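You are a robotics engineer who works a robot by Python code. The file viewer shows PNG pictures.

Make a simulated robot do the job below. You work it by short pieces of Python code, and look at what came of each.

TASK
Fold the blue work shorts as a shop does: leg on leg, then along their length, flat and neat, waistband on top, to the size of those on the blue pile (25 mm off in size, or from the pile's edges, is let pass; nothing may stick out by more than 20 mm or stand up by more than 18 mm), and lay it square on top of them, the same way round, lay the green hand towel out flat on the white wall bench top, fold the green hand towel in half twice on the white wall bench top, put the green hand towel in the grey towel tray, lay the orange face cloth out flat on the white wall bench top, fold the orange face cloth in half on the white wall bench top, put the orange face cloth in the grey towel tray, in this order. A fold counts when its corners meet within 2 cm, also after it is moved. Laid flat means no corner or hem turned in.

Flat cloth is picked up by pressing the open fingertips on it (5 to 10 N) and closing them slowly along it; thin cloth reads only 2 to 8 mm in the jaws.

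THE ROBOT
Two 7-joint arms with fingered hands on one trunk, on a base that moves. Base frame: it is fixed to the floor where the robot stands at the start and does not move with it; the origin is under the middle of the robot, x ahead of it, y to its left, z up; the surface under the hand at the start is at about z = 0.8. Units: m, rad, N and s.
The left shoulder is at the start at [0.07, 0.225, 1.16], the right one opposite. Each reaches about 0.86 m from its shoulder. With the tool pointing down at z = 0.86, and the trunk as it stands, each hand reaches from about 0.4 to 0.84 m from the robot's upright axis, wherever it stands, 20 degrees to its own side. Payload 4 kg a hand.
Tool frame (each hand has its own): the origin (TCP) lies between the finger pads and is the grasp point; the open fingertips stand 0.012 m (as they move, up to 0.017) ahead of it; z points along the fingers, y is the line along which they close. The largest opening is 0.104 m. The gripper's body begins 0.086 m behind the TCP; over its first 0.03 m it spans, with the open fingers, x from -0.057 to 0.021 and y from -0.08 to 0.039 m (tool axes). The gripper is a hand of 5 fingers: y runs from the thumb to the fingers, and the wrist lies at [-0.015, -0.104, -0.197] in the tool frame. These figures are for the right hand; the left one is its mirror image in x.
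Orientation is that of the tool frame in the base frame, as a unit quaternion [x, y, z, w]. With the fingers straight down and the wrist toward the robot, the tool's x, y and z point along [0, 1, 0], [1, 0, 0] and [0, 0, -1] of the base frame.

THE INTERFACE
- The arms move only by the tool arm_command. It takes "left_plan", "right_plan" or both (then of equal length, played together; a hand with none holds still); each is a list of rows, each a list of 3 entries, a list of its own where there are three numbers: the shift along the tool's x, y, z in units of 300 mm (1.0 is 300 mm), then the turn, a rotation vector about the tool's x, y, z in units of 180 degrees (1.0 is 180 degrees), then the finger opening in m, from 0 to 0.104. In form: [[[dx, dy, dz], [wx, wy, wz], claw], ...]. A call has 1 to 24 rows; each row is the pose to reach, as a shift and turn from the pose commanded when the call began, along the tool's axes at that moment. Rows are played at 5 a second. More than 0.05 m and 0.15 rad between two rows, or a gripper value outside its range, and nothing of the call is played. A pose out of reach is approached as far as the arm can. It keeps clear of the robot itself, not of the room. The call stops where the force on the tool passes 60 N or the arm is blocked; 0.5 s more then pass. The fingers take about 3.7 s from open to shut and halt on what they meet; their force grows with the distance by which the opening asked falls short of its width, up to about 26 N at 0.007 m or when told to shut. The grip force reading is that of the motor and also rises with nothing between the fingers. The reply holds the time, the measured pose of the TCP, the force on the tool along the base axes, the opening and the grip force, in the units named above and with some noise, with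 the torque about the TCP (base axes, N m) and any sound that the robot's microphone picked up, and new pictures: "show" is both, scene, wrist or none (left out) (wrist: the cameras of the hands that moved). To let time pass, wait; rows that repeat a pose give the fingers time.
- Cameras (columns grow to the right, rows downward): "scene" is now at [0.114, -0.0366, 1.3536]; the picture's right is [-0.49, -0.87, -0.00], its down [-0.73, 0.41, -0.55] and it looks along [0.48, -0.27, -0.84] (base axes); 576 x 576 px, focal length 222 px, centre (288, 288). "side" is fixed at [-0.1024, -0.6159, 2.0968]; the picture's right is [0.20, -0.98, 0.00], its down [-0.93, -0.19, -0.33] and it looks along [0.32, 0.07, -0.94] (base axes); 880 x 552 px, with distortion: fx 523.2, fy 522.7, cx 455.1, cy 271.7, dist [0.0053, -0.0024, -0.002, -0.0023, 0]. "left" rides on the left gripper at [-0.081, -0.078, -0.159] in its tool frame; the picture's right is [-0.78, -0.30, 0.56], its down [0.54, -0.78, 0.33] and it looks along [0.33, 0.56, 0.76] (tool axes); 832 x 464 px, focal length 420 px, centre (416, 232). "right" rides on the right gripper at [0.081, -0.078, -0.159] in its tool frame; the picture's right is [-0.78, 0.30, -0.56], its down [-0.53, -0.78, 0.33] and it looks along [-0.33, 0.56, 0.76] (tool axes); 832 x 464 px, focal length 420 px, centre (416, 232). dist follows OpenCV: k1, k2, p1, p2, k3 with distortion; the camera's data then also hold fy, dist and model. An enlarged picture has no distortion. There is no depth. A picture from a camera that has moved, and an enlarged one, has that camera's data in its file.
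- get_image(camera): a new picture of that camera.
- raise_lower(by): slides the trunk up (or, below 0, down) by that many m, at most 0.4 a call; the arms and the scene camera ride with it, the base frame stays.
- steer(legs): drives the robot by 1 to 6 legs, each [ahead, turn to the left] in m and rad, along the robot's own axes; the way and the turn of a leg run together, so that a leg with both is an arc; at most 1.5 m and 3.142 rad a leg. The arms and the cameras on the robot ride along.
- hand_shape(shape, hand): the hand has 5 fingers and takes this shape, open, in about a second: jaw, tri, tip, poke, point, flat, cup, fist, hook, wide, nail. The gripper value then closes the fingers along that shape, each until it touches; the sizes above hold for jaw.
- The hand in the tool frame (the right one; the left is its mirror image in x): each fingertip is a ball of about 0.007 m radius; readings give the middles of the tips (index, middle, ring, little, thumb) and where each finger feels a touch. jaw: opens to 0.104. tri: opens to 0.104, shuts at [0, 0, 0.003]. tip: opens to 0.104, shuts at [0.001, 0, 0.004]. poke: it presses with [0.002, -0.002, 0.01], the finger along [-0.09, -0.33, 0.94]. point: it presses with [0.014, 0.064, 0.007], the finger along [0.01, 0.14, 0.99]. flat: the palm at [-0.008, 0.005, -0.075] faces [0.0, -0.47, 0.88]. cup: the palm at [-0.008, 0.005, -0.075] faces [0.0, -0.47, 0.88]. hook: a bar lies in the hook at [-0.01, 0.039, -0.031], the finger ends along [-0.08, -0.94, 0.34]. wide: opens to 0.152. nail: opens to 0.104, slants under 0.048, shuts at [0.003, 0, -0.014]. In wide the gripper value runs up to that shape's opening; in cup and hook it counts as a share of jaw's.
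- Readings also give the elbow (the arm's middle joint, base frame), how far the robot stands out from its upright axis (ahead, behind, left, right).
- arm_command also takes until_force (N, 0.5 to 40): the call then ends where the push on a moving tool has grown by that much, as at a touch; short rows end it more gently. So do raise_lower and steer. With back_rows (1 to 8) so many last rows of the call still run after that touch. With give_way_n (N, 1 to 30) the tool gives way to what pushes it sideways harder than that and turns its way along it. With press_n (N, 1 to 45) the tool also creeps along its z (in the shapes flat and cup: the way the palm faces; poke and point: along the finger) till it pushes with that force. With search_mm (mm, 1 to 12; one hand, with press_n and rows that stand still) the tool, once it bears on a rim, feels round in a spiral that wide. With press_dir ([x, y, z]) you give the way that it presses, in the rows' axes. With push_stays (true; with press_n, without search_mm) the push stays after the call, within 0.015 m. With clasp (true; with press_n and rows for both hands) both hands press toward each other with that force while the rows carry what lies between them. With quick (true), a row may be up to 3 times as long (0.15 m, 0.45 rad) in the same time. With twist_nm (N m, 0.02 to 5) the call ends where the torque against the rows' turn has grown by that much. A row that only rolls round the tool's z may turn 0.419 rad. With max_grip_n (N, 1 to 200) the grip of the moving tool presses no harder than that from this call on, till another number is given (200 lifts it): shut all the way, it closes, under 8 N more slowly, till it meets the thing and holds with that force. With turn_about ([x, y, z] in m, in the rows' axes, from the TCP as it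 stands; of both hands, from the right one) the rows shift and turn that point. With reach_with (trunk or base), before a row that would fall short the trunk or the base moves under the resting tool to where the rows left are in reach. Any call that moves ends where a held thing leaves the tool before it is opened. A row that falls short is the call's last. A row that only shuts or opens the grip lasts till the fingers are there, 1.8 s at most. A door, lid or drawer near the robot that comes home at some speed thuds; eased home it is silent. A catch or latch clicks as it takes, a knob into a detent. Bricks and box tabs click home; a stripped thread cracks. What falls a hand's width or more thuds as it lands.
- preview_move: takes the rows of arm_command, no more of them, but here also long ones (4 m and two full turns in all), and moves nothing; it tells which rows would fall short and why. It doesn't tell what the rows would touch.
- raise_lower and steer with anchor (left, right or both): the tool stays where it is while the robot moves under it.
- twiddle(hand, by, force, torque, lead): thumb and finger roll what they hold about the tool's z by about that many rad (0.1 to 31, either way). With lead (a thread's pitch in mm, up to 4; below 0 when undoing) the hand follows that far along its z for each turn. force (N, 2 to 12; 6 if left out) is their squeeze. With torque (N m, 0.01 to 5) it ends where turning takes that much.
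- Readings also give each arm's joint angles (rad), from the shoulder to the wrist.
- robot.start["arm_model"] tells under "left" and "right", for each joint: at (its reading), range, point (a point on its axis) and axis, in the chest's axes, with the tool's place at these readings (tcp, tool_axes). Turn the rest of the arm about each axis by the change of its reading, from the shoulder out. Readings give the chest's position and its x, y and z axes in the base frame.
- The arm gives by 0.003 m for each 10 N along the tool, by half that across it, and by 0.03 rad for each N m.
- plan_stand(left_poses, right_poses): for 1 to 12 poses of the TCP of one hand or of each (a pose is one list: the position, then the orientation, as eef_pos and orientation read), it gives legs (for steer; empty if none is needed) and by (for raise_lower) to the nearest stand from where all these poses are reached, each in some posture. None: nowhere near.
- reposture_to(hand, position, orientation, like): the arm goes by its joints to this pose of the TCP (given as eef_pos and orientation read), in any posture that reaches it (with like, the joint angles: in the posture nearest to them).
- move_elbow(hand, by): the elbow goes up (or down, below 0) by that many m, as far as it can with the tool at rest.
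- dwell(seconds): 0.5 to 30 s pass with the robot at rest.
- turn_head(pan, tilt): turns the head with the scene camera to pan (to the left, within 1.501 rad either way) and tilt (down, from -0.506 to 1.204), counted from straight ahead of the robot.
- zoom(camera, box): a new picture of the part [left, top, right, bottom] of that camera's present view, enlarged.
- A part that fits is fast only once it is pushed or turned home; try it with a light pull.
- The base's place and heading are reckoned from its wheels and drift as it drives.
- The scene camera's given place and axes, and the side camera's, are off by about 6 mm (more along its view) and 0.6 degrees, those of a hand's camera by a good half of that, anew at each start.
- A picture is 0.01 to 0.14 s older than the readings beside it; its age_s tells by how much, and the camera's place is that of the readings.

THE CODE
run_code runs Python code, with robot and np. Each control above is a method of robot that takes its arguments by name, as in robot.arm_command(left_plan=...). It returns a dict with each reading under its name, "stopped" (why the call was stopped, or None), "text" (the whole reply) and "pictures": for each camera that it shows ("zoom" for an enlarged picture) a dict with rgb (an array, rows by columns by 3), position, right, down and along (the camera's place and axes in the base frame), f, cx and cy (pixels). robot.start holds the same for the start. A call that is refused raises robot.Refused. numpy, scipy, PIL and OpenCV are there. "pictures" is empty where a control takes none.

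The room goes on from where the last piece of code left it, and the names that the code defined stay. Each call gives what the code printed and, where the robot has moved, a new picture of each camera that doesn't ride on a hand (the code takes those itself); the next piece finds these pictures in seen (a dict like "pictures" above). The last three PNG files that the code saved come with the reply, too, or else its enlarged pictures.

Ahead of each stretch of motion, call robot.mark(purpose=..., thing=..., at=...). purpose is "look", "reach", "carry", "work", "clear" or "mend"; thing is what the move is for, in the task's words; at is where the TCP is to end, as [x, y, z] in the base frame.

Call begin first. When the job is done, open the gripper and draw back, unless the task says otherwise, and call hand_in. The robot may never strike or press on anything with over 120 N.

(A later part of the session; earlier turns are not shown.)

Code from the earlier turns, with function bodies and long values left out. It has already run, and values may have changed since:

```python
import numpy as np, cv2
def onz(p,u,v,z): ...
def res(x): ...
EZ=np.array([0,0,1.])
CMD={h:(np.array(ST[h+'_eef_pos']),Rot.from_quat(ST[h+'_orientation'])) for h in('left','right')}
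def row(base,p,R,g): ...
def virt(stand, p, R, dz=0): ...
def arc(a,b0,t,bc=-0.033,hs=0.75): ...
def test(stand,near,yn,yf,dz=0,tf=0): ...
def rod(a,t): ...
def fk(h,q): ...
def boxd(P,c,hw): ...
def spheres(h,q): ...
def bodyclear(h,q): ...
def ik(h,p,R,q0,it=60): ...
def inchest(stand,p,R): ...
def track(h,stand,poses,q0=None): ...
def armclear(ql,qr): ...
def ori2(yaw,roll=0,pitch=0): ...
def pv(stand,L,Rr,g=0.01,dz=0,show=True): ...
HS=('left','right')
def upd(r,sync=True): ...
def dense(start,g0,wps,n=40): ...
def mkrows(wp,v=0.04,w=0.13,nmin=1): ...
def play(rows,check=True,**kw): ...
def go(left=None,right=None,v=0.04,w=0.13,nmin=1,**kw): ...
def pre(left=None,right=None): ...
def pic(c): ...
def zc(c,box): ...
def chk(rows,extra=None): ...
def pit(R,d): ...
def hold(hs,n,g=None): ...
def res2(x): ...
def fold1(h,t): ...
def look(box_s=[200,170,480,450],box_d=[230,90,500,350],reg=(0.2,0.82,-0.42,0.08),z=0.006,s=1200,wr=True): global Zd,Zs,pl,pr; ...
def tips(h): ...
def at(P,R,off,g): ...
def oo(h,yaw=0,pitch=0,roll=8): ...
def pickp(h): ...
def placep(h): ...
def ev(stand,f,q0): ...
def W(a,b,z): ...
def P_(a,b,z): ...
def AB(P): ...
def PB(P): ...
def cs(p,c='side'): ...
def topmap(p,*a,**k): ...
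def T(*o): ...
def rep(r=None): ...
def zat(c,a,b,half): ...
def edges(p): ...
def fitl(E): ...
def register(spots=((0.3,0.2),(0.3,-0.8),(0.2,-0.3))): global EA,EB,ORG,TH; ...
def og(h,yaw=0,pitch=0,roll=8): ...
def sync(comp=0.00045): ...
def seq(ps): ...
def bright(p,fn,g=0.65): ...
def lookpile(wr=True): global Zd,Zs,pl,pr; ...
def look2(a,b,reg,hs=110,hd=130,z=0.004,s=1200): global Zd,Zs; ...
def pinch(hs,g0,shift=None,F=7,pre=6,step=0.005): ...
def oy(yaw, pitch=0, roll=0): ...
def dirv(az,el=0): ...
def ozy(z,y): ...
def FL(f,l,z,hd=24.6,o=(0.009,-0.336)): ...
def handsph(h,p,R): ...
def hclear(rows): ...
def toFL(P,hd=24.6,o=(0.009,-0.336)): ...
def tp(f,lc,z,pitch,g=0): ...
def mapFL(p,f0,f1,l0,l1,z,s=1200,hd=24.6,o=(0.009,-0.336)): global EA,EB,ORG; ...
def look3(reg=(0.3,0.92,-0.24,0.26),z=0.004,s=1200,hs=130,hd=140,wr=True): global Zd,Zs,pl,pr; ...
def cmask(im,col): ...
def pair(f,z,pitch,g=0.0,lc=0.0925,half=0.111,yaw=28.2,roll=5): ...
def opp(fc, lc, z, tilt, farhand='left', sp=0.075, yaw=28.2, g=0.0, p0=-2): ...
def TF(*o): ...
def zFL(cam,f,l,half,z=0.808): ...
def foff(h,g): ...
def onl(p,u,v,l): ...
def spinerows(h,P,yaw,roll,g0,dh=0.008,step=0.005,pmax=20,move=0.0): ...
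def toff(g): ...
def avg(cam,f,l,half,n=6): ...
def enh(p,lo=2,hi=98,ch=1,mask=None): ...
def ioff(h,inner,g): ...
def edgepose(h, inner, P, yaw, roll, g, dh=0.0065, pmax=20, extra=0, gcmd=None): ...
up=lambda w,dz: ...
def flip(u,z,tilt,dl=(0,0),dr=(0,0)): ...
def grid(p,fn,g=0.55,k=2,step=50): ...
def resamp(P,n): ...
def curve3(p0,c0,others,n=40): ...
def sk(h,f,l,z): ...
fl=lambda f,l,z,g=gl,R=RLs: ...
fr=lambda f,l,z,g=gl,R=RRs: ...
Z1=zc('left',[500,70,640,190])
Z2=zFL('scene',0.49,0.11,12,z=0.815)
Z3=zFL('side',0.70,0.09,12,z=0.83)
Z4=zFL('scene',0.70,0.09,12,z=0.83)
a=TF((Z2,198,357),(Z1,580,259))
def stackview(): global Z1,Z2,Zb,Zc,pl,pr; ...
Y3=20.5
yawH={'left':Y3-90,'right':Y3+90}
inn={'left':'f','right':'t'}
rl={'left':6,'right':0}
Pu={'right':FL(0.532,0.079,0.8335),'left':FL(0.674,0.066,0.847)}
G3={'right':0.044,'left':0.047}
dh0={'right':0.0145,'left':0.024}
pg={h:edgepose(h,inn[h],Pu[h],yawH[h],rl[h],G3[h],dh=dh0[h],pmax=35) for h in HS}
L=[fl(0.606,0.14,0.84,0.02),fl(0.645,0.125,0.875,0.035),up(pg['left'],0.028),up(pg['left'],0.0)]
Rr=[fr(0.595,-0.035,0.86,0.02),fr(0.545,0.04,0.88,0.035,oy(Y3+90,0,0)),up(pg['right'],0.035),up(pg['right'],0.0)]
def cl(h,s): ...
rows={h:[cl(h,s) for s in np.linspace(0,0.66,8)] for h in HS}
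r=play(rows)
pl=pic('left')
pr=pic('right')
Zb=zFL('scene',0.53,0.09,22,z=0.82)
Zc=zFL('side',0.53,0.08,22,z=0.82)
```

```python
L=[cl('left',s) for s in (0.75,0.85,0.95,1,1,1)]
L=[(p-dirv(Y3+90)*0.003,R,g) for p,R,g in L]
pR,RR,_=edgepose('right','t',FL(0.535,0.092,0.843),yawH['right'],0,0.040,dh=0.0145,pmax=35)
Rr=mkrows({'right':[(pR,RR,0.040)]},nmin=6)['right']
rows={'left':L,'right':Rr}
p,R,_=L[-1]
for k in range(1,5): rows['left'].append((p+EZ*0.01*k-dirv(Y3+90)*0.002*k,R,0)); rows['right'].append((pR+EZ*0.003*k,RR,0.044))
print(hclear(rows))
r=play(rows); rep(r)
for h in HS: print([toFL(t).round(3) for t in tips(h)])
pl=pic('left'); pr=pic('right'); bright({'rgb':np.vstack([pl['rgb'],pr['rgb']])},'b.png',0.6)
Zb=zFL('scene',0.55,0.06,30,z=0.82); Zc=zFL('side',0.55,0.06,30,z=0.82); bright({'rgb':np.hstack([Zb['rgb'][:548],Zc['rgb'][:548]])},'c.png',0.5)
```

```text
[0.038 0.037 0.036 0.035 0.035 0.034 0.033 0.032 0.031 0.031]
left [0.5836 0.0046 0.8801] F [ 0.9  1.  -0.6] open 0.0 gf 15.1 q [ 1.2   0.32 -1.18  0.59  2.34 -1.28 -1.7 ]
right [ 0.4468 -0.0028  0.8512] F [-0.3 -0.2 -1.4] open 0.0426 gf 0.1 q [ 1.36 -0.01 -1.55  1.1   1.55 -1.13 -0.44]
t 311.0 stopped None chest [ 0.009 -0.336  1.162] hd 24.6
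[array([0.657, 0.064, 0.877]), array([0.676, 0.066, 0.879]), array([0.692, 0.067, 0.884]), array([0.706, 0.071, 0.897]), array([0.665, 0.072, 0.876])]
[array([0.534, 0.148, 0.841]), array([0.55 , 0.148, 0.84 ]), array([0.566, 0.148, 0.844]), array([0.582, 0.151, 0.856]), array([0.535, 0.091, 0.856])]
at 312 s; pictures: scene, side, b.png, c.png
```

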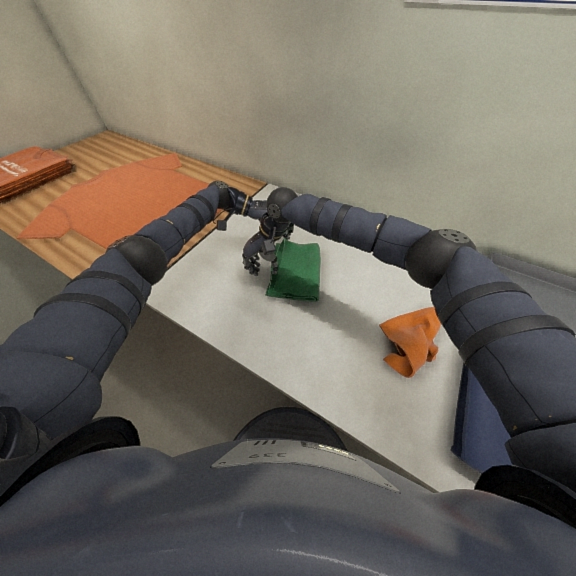

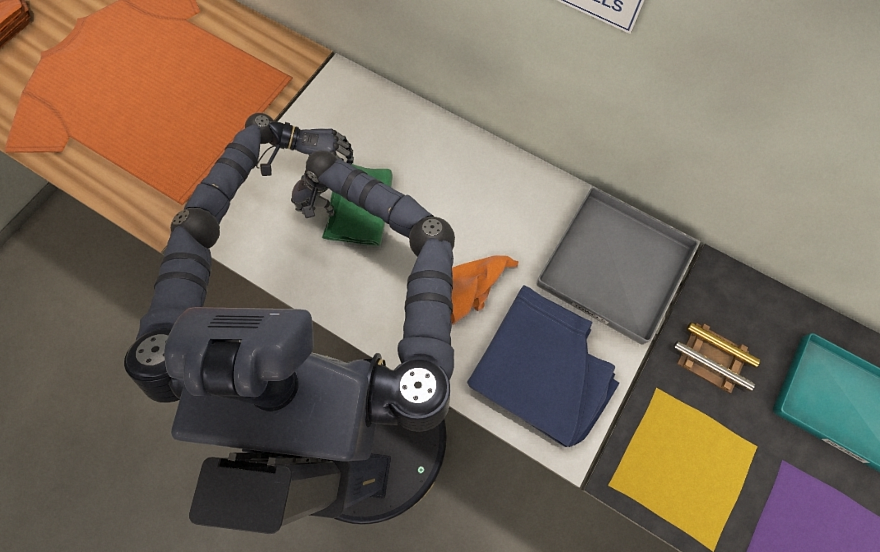

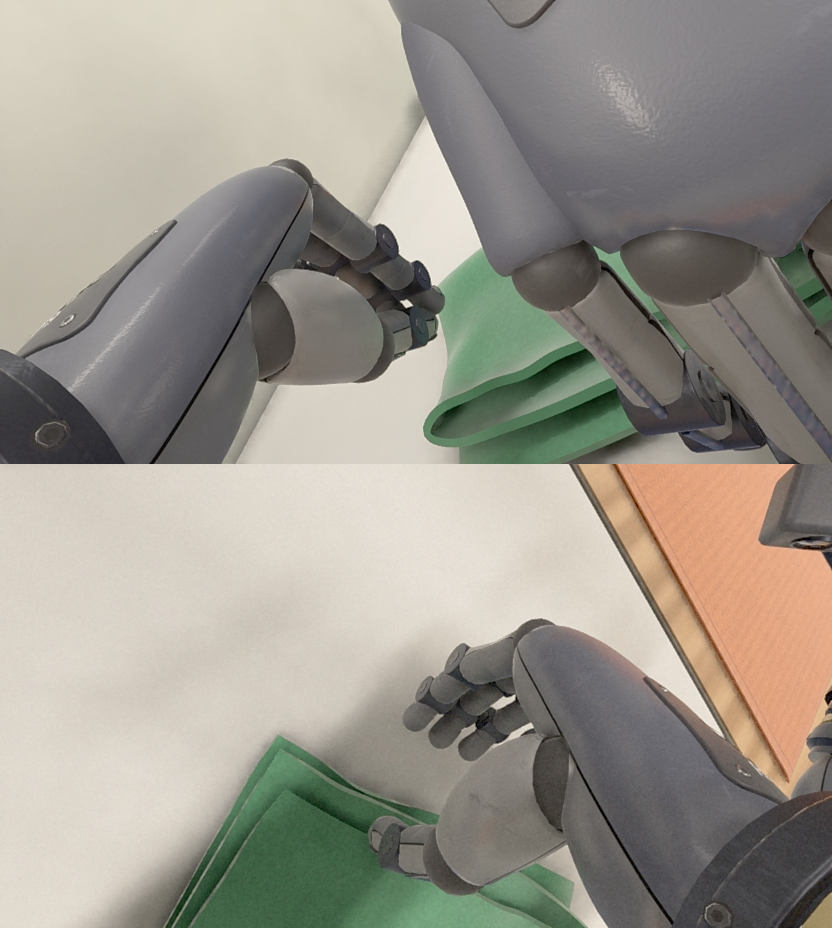

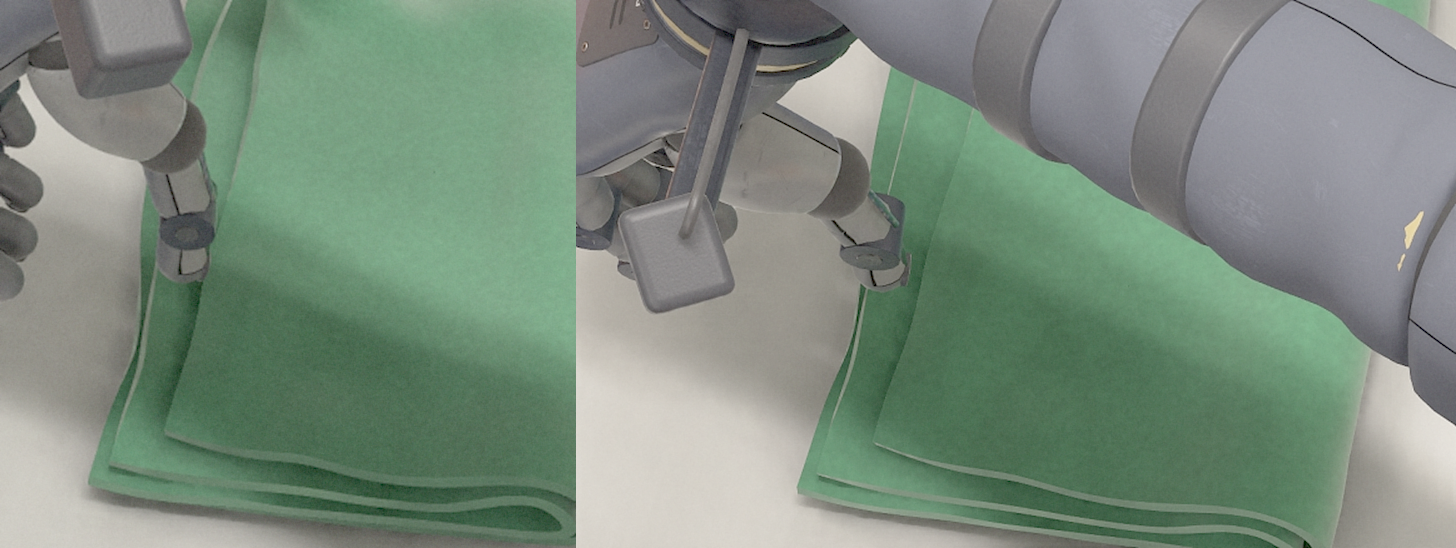

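```python
PuL=FL(0.668,0.046,0.830); g0=0.064
w0=edgepose('left','f',PuL,yawH['left'],6,g0,dh=0.007)
L=[(w0[0]+EZ*0.05+dirv(Y3+90)*0.0,oy(yawH['left'],16,6),0.035),(w0[0]+EZ*0.03,w0[1],0.058),w0]
rows=mkrows({'left':L,'right':[(CMD['right'][0]+dirv(Y3)*-0.012+EZ*0.005,CMD['right'][1],0.044)]},v=0.02,w=0.06,nmin=12)
print(hclear(rows))
r=play(rows); rep(r); print([toFL(t).round(3) for t in tips('left')])
pl=pic('left'); pr=pic('right'); bright({'rgb':np.vstack([pl['rgb'],pr['rgb']])},'b.png',0.6)
Z1=zc('left',[340,230,640,440]); bright(Z1,'a.png',0.6)
```

```text
Traceback (most recent call last):
  File "code137", line 4, in <module>
    rows=mkrows({'left':L,'right':[(CMD['right'][0]+dirv(Y3)*-0.012+EZ*0.005,CMD['right'][1],0.044)]},v=0.02,w=0.06,nmin=12)
  File "code11", line 23, in mkrows
    c=np.max([np.maximum(np.linalg.norm(np.diff(D[h][1],axis=0),axis=1)/v,(D[h][2][:-1].inv()*D[h][2][1:]).magnitude()/w) for h in D],axis=0)+1e-5
      ~~~~~~^^^^^^^^^^^^^^^^^^^^^^^^^^^^^^^^^^^^^^^^^^^^^^^^^^^^^^^^^^^^^^^^^^^^^^^^^^^^^^^^^^^^^^^^^^^^^^^^^^^^^^^^^^^^^^^^^^^^^^^^^^^^^^^^^
ValueError: setting an array element with a sequence. The requested array has an inhomogeneous shape after 1 dimensions. The detected shape was (2,) + inhomogeneous part.
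at 312 s; pictures: none, as the robot has not moved
```

```python
rows=mkrows({'left':L},v=0.02,w=0.06,nmin=11)
hc=hclear({'left':rows['left'],'right':[(CMD['right'][0],CMD['right'][1],0)]*len(rows['left'])}); print(hc); assert hc.min()>0.012
r=play(rows); rep(r); print([toFL(t).round(3) for t in tips('left')])
pl=pic('left'); pr=pic('right'); bright({'rgb':np.vstack([pl['rgb'],pr['rgb']])},'b.png',0.6)
Z1=zc('left',[340,230,640,440]); bright(Z1,'a.png',0.6)
```

```text
[0.03  0.029 0.028 0.028 0.027 0.027 0.026 0.025 0.022 0.013 0.006]
Traceback (most recent call last):
  File "code138", line 2, in <module>
    hc=hclear({'left':rows['left'],'right':[(CMD['right'][0],CMD['right'][1],0)]*len(rows['left'])}); print(hc); assert hc.min()>0.012
                                                                                                                        ^^^^^^^^^^^^^^
AssertionError
at 312 s; pictures: none, as the robot has not moved
```

```python
p,R=CMD['right']
Rr=[(p-dirv(Y3)*0.008*k,R,0.044) for k in (1,2,3)]
rows=mkrows({'left':L,'right':Rr},v=0.02,w=0.06,nmin=11)
hc=hclear(rows); print(hc); assert hc.min()>0.012
r=play(rows); rep(r); print([toFL(t).round(3) for t in tips('left')])
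pl=pic('left'); pr=pic('right'); bright({'rgb':np.vstack([pl['rgb'],pr['rgb']])},'b.png',0.6)
Z1=zc('left',[340,230,640,440]); bright(Z1,'a.png',0.6)
```

```text
[0.031 0.032 0.033 0.034 0.035 0.036 0.036 0.03  0.024 0.017 0.012]
Traceback (most recent call last):
  File "code139", line 4, in <module>
    hc=hclear(rows); print(hc); assert hc.min()>0.012
                                       ^^^^^^^^^^^^^^
AssertionError
at 312 s; pictures: none, as the robot has not moved
```

```python
Rr=[(p-dirv(Y3)*0.005*k-dirv(Y3+90)*0.006*k,oy(yawH['right'],-14+4*k,0),0.044) for k in (1,2,3)]
rows=mkrows({'left':L,'right':Rr},v=0.02,w=0.06,nmin=11)
hc=hclear(rows); print(hc); assert hc.min()>0.012
r=play(rows); rep(r); print([toFL(t).round(3) for t in tips('left')])
pl=pic('left'); pr=pic('right'); bright({'rgb':np.vstack([pl['rgb'],pr['rgb']])},'b.png',0.6)
Z1=zc('left',[340,230,640,440]); bright(Z1,'a.png',0.6)
```

```text
[0.031 0.032 0.033 0.033 0.034 0.035 0.036 0.037 0.037 0.042 0.044]
left [0.5738 0.0197 0.8286] F [-0.4 -0.1 -0.5] open 0.0635 gf 0.1 q [ 1.27  0.32 -1.41  0.72  2.09 -1.15 -1.51]
right [ 0.44  -0.025  0.851] F [-1.5  0.5  1.2] open 0.0426 gf 0.0 q [ 1.28  0.19 -1.48  1.35  1.53 -0.97 -0.44]
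t 316.8 stopped None chest [ 0.01  -0.336  1.162] hd 24.6
[array([0.653, 0.05 , 0.828]), array([0.67 , 0.048, 0.829]), array([0.687, 0.047, 0.836]), array([0.7  , 0.046, 0.849]), array([0.665, 0.127, 0.822])]
at 317 s; pictures: scene, side, b.png, a.png
```

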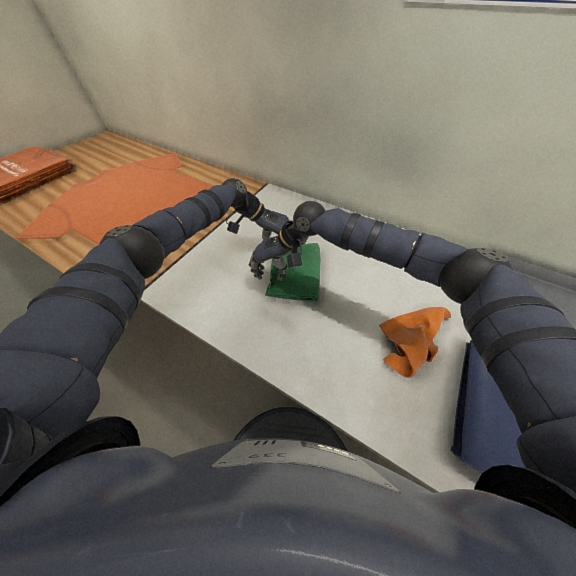

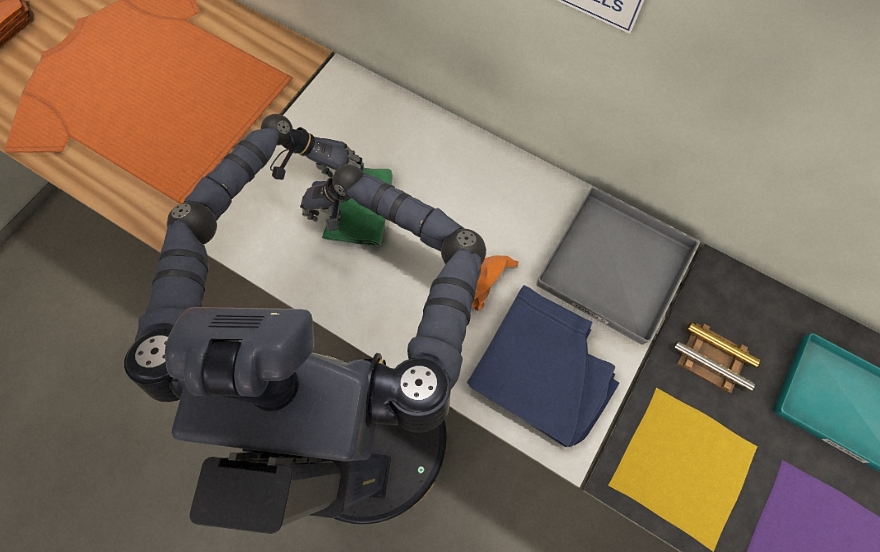

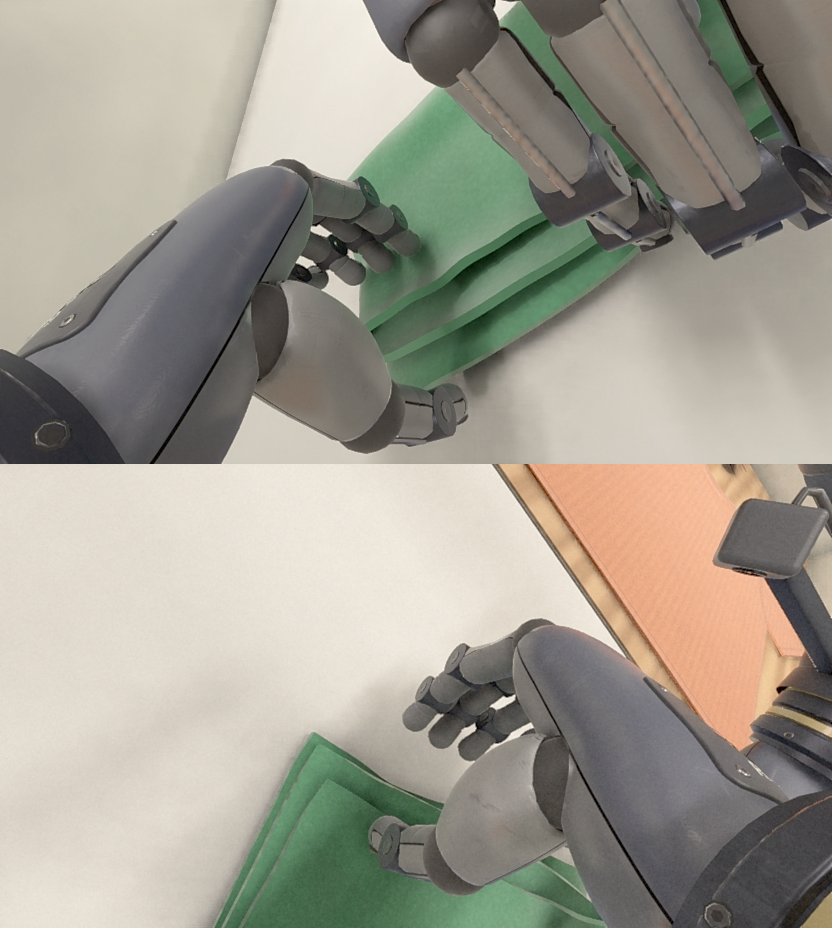

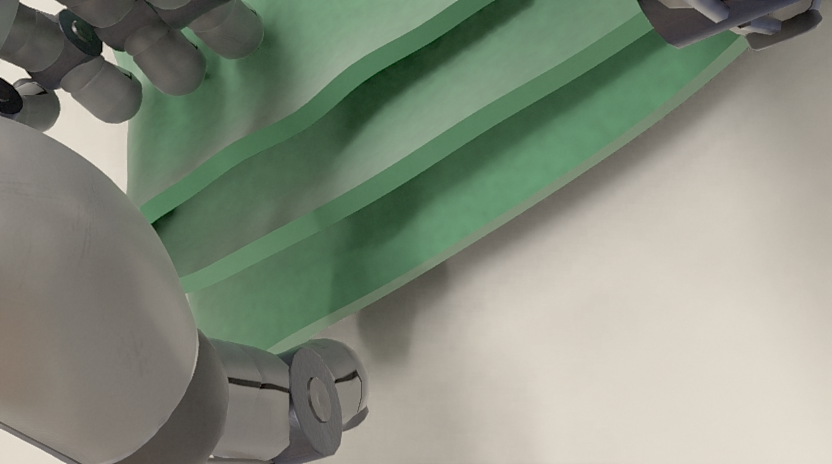

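```python
for nm,uv,ls in (('Bin',(300,232),(0.092,0.097,0.102)),('Ain',(330,322),(0.108,0.113,0.118)),('Bout',(260,142),(0.078,0.083,0.088))):
    print(nm,[onl(Z1,*uv,l).round(3).tolist() for l in ls])
Z2=zc('right',[480,330,700,464]); bright(Z2,'c.png',0.6)
```

```text
Bin [[0.669, 0.092, 0.808], [0.664, 0.097, 0.816], [0.659, 0.102, 0.824]]
Ain [[0.676, 0.108, 0.797], [0.67, 0.113, 0.807], [0.663, 0.118, 0.818]]
Bout [[0.661, 0.078, 0.824], [0.657, 0.083, 0.83], [0.653, 0.088, 0.837]]
at 317 s; pictures: c.png
```

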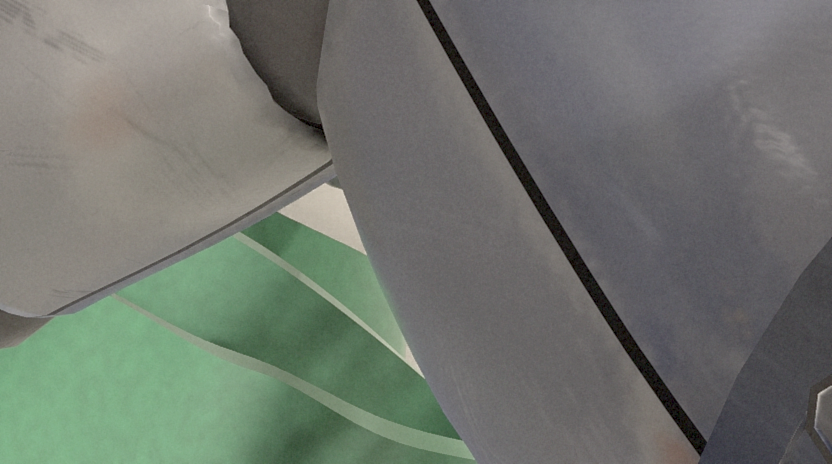

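```python
sync(); rep()
def clL(s):
    g=g0*(1-s); return edgepose('left','f',PuL-EZ*0.001,yawH['left'],6,g+0.004*s,dh=0.010-0.003*s,pmax=22,gcmd=g)
robot.mark(purpose='mend',thing='green hand towel',at=[float(x) for x in clL(1)[0]])
rows={'left':[clL(s) for s in list(np.linspace(0,1,14))+[1]]}
hc=hclear({'left':rows['left'],'right':[(CMD['right'][0],CMD['right'][1],0)]*len(rows['left'])}); print(hc); assert hc.min()>0.012
r=play(rows); rep(r); print([toFL(t).round(3) for t in tips('left')])
pl=pic('left'); pr=pic('right'); bright({'rgb':np.vstack([pl['rgb'],pr['rgb']])},'b.png',0.6)
Z1=zc('left',[340,230,640,440]); bright(Z1,'a.png',0.6)
```

```text
left [0.5738 0.0197 0.8286] F [-0.4 -0.1 -0.5] open 0.0635 gf 0.1 q [ 1.27  0.32 -1.41  0.72  2.09 -1.15 -1.51]
right [ 0.44  -0.025  0.851] F [-1.5  0.5  1.2] open 0.0426 gf 0.0 q [ 1.28  0.19 -1.48  1.35  1.53 -0.97 -0.44]
t 316.8 stopped None chest [ 0.01  -0.336  1.162] hd 24.6
[0.048 0.046 0.045 0.044 0.042 0.041 0.041 0.04  0.04  0.04  0.04  0.04
 0.039 0.039 0.039]
left [ 0.5814 -0.0089  0.8278] F [0.8 1.4 1.3] open 0.0114 gf 25.8 q [ 1.17  0.3  -1.25  0.66  2.21 -1.16 -1.65]
right [ 0.4397 -0.0249  0.851 ] F [-1.2  0.4  0.5] open 0.0426 gf 0.1 q [ 1.28  0.19 -1.48  1.35  1.53 -0.97 -0.44]
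t 320.3 stopped None chest [ 0.009 -0.336  1.162] hd 24.6
[array([0.649, 0.045, 0.828]), array([0.665, 0.045, 0.831]), array([0.684, 0.049, 0.834]), array([0.697, 0.051, 0.847]), array([0.655, 0.061, 0.828])]
at 320 s; pictures: scene, side, b.png, a.png
```

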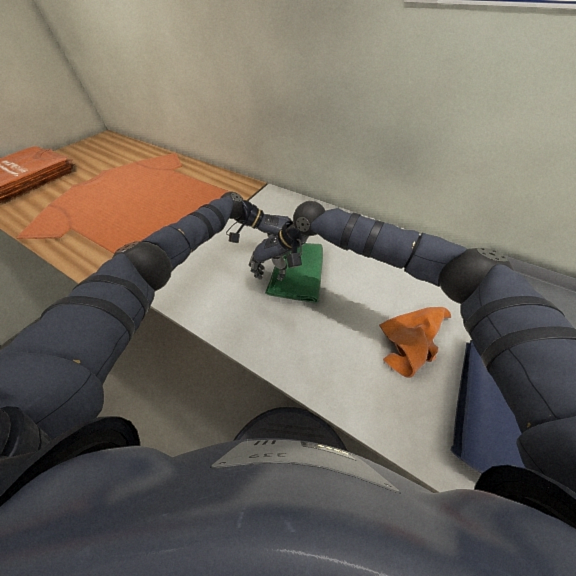

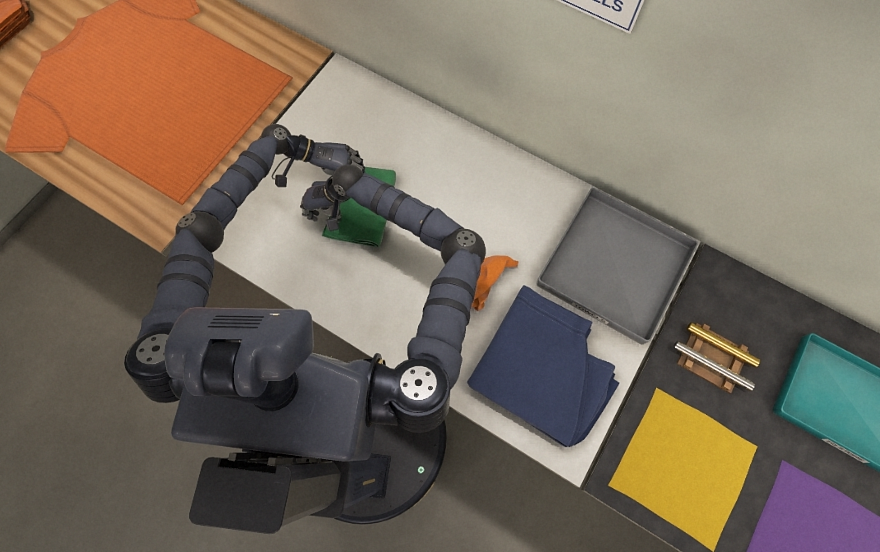

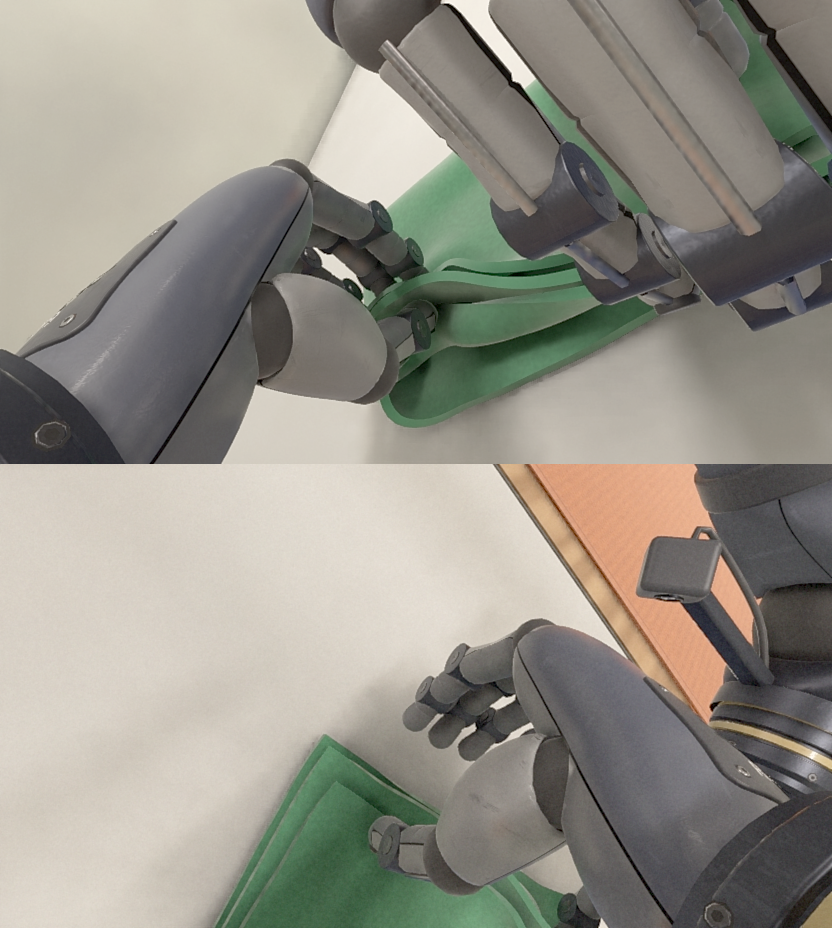

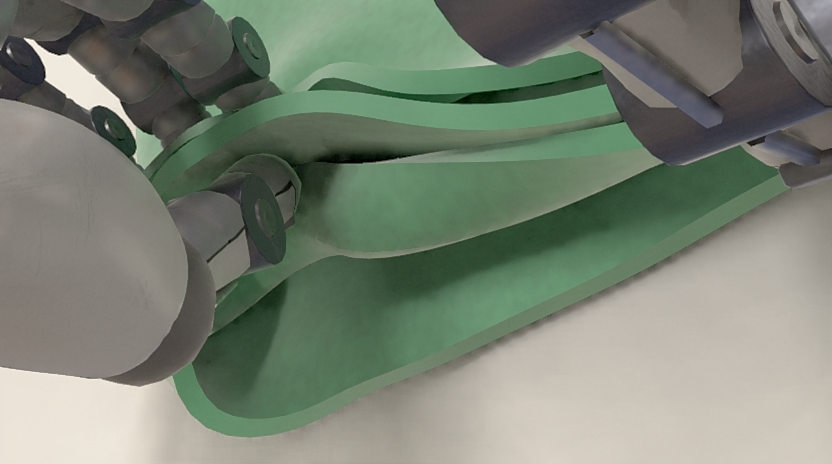

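```python
def lp(g,pt,dz=0.0,gc=None): 
    p,R,_=at(PuL+EZ*dz,oy(yawH['left'],pt,6),foff('left',g),g); return (p,R,g if gc is None else gc)
rows={'left':[lp(0.012,18),lp(0.017,13),lp(0.022,8),lp(0.027,4),lp(0.030,1),lp(0.030,0)]}
hc=hclear({'left':rows['left'],'right':[(CMD['right'][0],CMD['right'][1],0)]*len(rows['left'])}); print(hc); assert hc.min()>0.012
r=play(rows); rep(r); print([toFL(t).round(3) for t in tips('left')])
pl=pic('left'); pr=pic('right'); bright({'rgb':np.vstack([pl['rgb'],pr['rgb']])},'b.png',0.6)
Z1=zc('left',[340,230,640,440]); bright(Z1,'a.png',0.6)
```

```text
[0.04  0.035 0.028 0.024 0.02  0.019]
left [5.787e-01 3.000e-04 8.326e-01] F [-0.3 -0.  -0.4] open 0.0285 gf 0.1 q [ 1.32  0.3  -1.48  0.8   1.99 -1.1  -1.36]
right [ 0.4397 -0.0249  0.8509] F [-1.2  0.4  0.9] open 0.0426 gf 0.0 q [ 1.28  0.19 -1.49  1.35  1.53 -0.97 -0.44]
t 321.8 stopped None chest [ 0.009 -0.336  1.163] hd 24.6
[array([0.651, 0.047, 0.828]), array([0.668, 0.045, 0.83 ]), array([0.684, 0.045, 0.836]), array([0.699, 0.041, 0.849]), array([0.66 , 0.092, 0.83 ])]
at 322 s; pictures: scene, side, b.png, a.png
```

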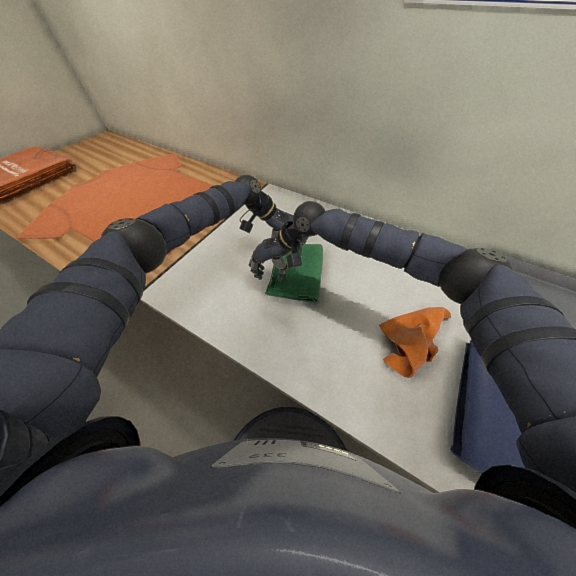

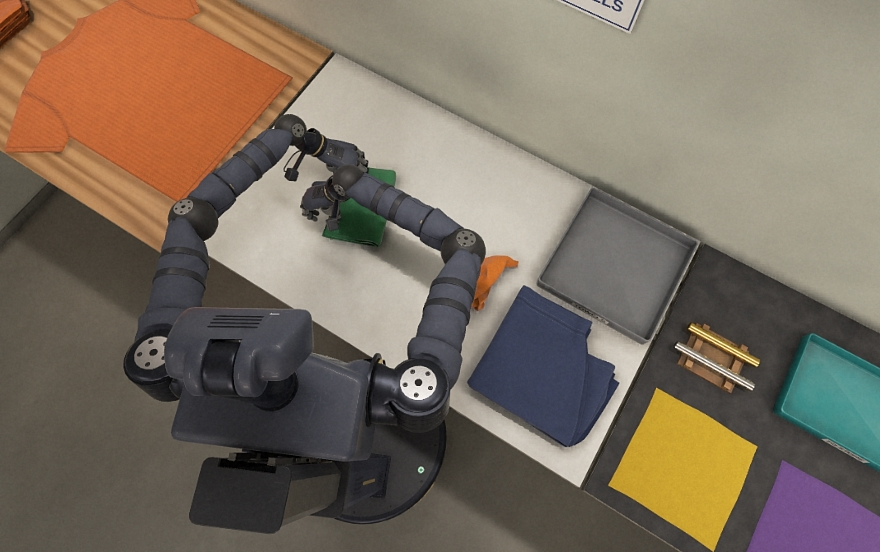

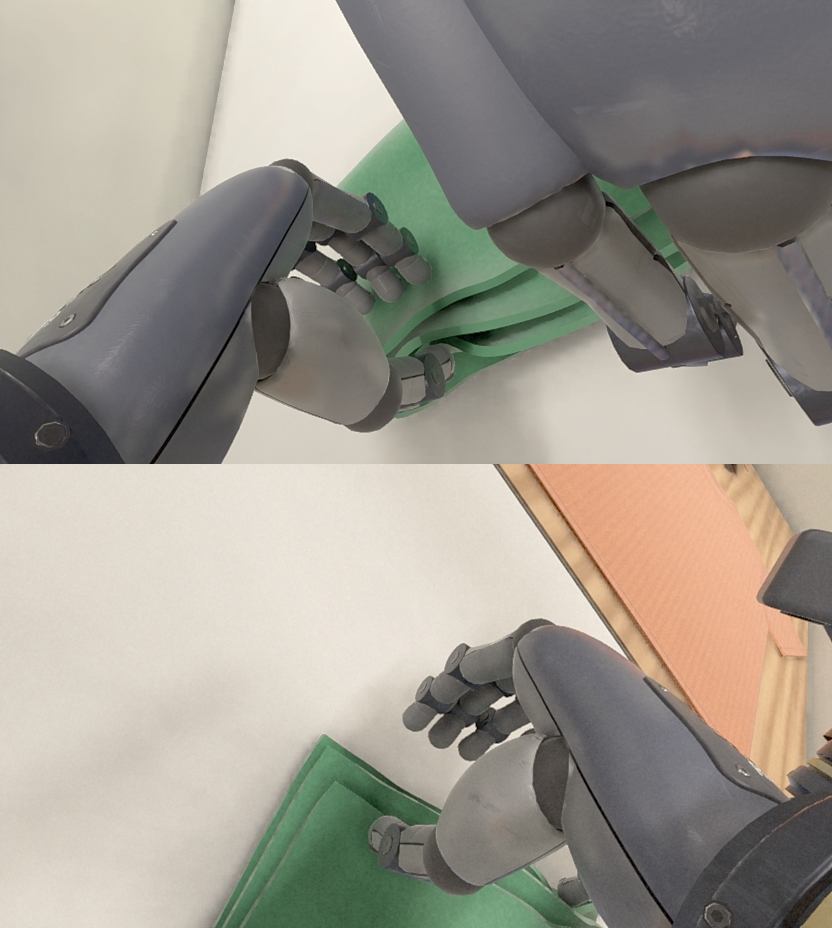

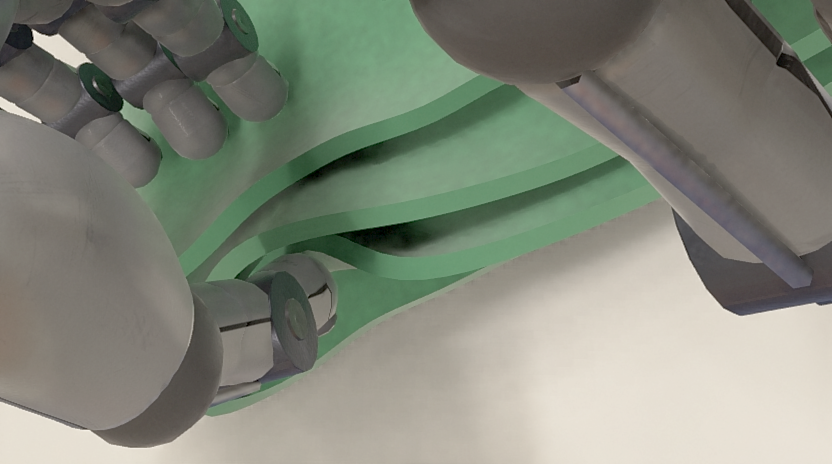

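```python
rows={'left':[lp(0.035,0.5),lp(0.040,1),lp(0.045,2),lp(0.050,3),lp(0.055,4),lp(0.057,4.5)]}
r=play(rows); rep(r); print([toFL(t).round(3) for t in tips('left')])
pl=pic('left'); pr=pic('right'); bright({'rgb':np.vstack([pl['rgb'],pr['rgb']])},'b.png',0.6)
Z1=zc('left',[340,230,640,440]); bright(Z1,'a.png',0.6)
```

```text
left [0.5732 0.0137 0.8295] F [-0.   0.6  0.6] open 0.0555 gf 0.1 q [ 1.28  0.34 -1.42  0.78  2.04 -1.12 -1.45]
right [ 0.4397 -0.0248  0.851 ] F [-1.2  0.4  0.9] open 0.0426 gf 0.1 q [ 1.28  0.19 -1.49  1.35  1.53 -0.97 -0.44]
t 323.4 stopped None chest [ 0.009 -0.336  1.163] hd 24.6
[array([0.651, 0.048, 0.828]), array([0.667, 0.047, 0.829]), array([0.684, 0.046, 0.835]), array([0.697, 0.044, 0.849]), array([0.661, 0.119, 0.824])]
at 323 s; pictures: scene, side, b.png, a.png
```

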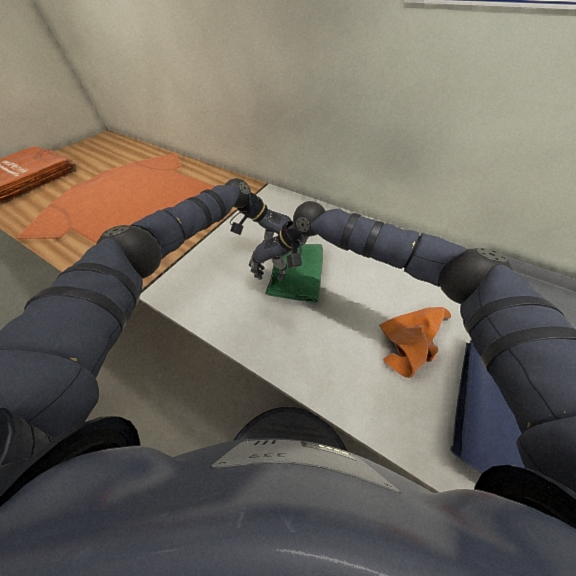

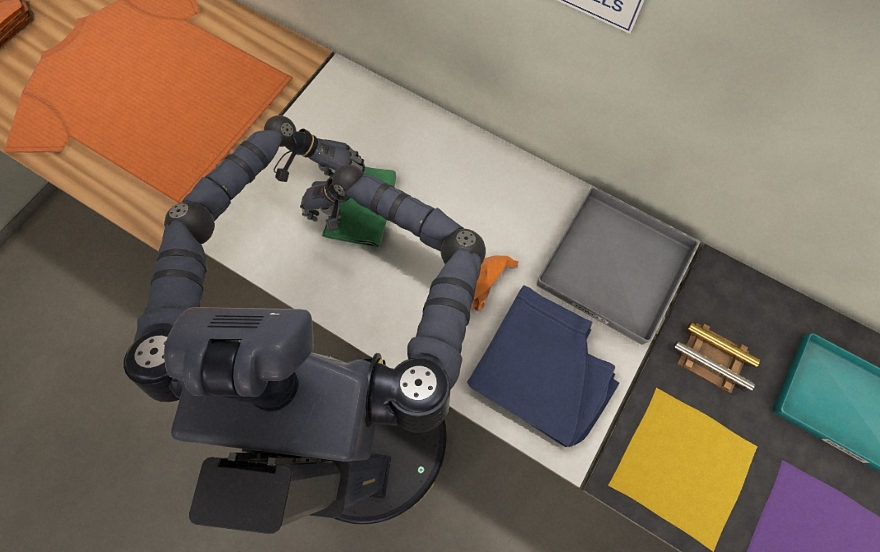

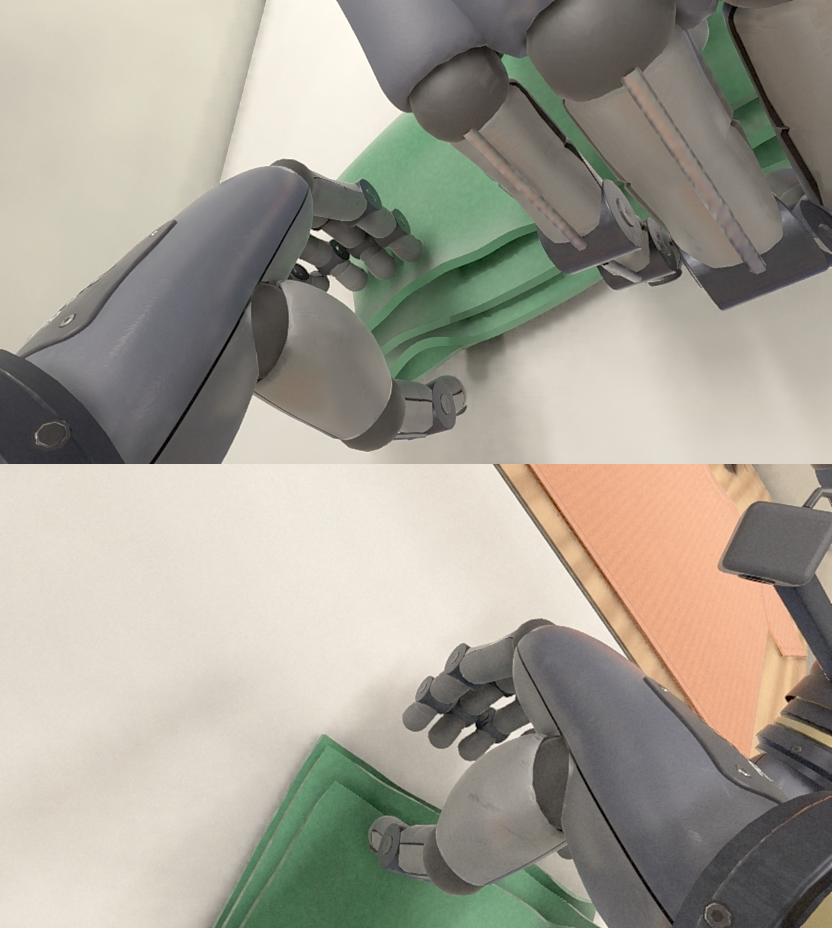

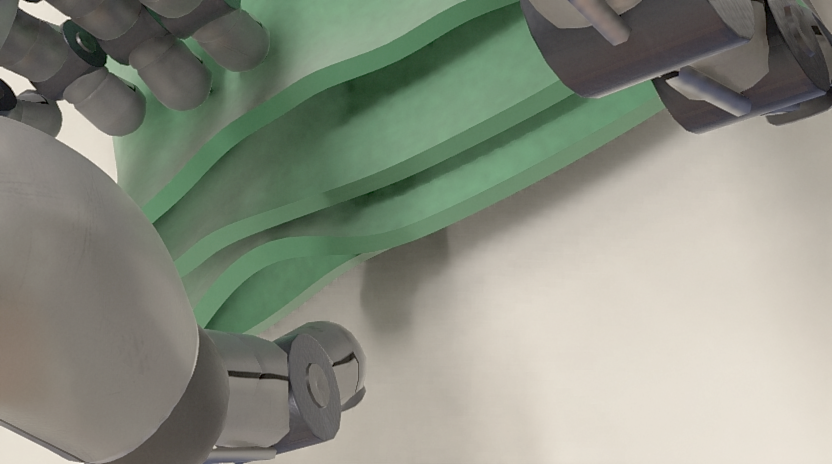

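```python
PuL=FL(0.603,0.040,0.8295)
p,R=CMD['left']
w0=lp(0.064,3.0)
L=[(p+EZ*0.025,R,0.06),((p+w0[0])/2+EZ*0.03,w0[1],0.064),up(w0,0.018),w0]
RV=oy(55,5,6)
Rr=[(FL(0.49,0.07,0.875),oy(100,0,0),0.05),(FL(0.45,0.04,0.885),oy(80,2,3),0.06),(FL(0.435,0.025,0.885),oy(62,4,5),0.07),(FL(0.43,0.02,0.88),RV,0.07)]
rows=mkrows({'left':L,'right':Rr},v=0.025); hc=hclear(rows); print(hc); assert hc.min()>0.012
robot.mark(purpose='mend',thing='green hand towel',at=[float(x) for x in w0[0]])
r=play(rows); rep(r); print([toFL(t).round(3) for t in tips('left')])
pl=pic('left'); pr=pic('right'); bright({'rgb':np.vstack([pl['rgb'],pr['rgb']])},'b.png',0.6)
Z1=zc('left',[360,120,720,440]); bright(Z1,'a.png',0.6)
Zb=zFL('scene',0.56,0.05,34,z=0.82); Zc=zFL('side',0.57,0.05,38,z=0.82); bright({'rgb':np.hstack([Zb['rgb'][:548],Zc['rgb'][:548]])},'c.png',0.55)
```

```text
[0.058 0.076 0.088 0.093 0.094 0.091 0.086 0.087 0.099]
left [ 0.5161 -0.0157  0.8298] F [0.1 0.4 1.1] open 0.0631 gf 0.0 q [ 1.27  0.54 -1.5   1.24  1.96 -0.96 -1.2 ]
right [ 0.391  -0.1387  0.8804] F [-0.5  1.9  0.6] open 0.068 gf 0.0 q [ 1.13  0.55 -1.47  2.2   0.56 -1.26  1.18]
t 325.6 stopped None chest [ 0.01  -0.336  1.162] hd 24.6
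[array([0.587, 0.043, 0.827]), array([0.602, 0.041, 0.829]), array([0.62 , 0.039, 0.835]), array([0.633, 0.037, 0.849]), array([0.597, 0.119, 0.825])]
at 326 s; pictures: scene, side, b.png, a.png, c.png
```

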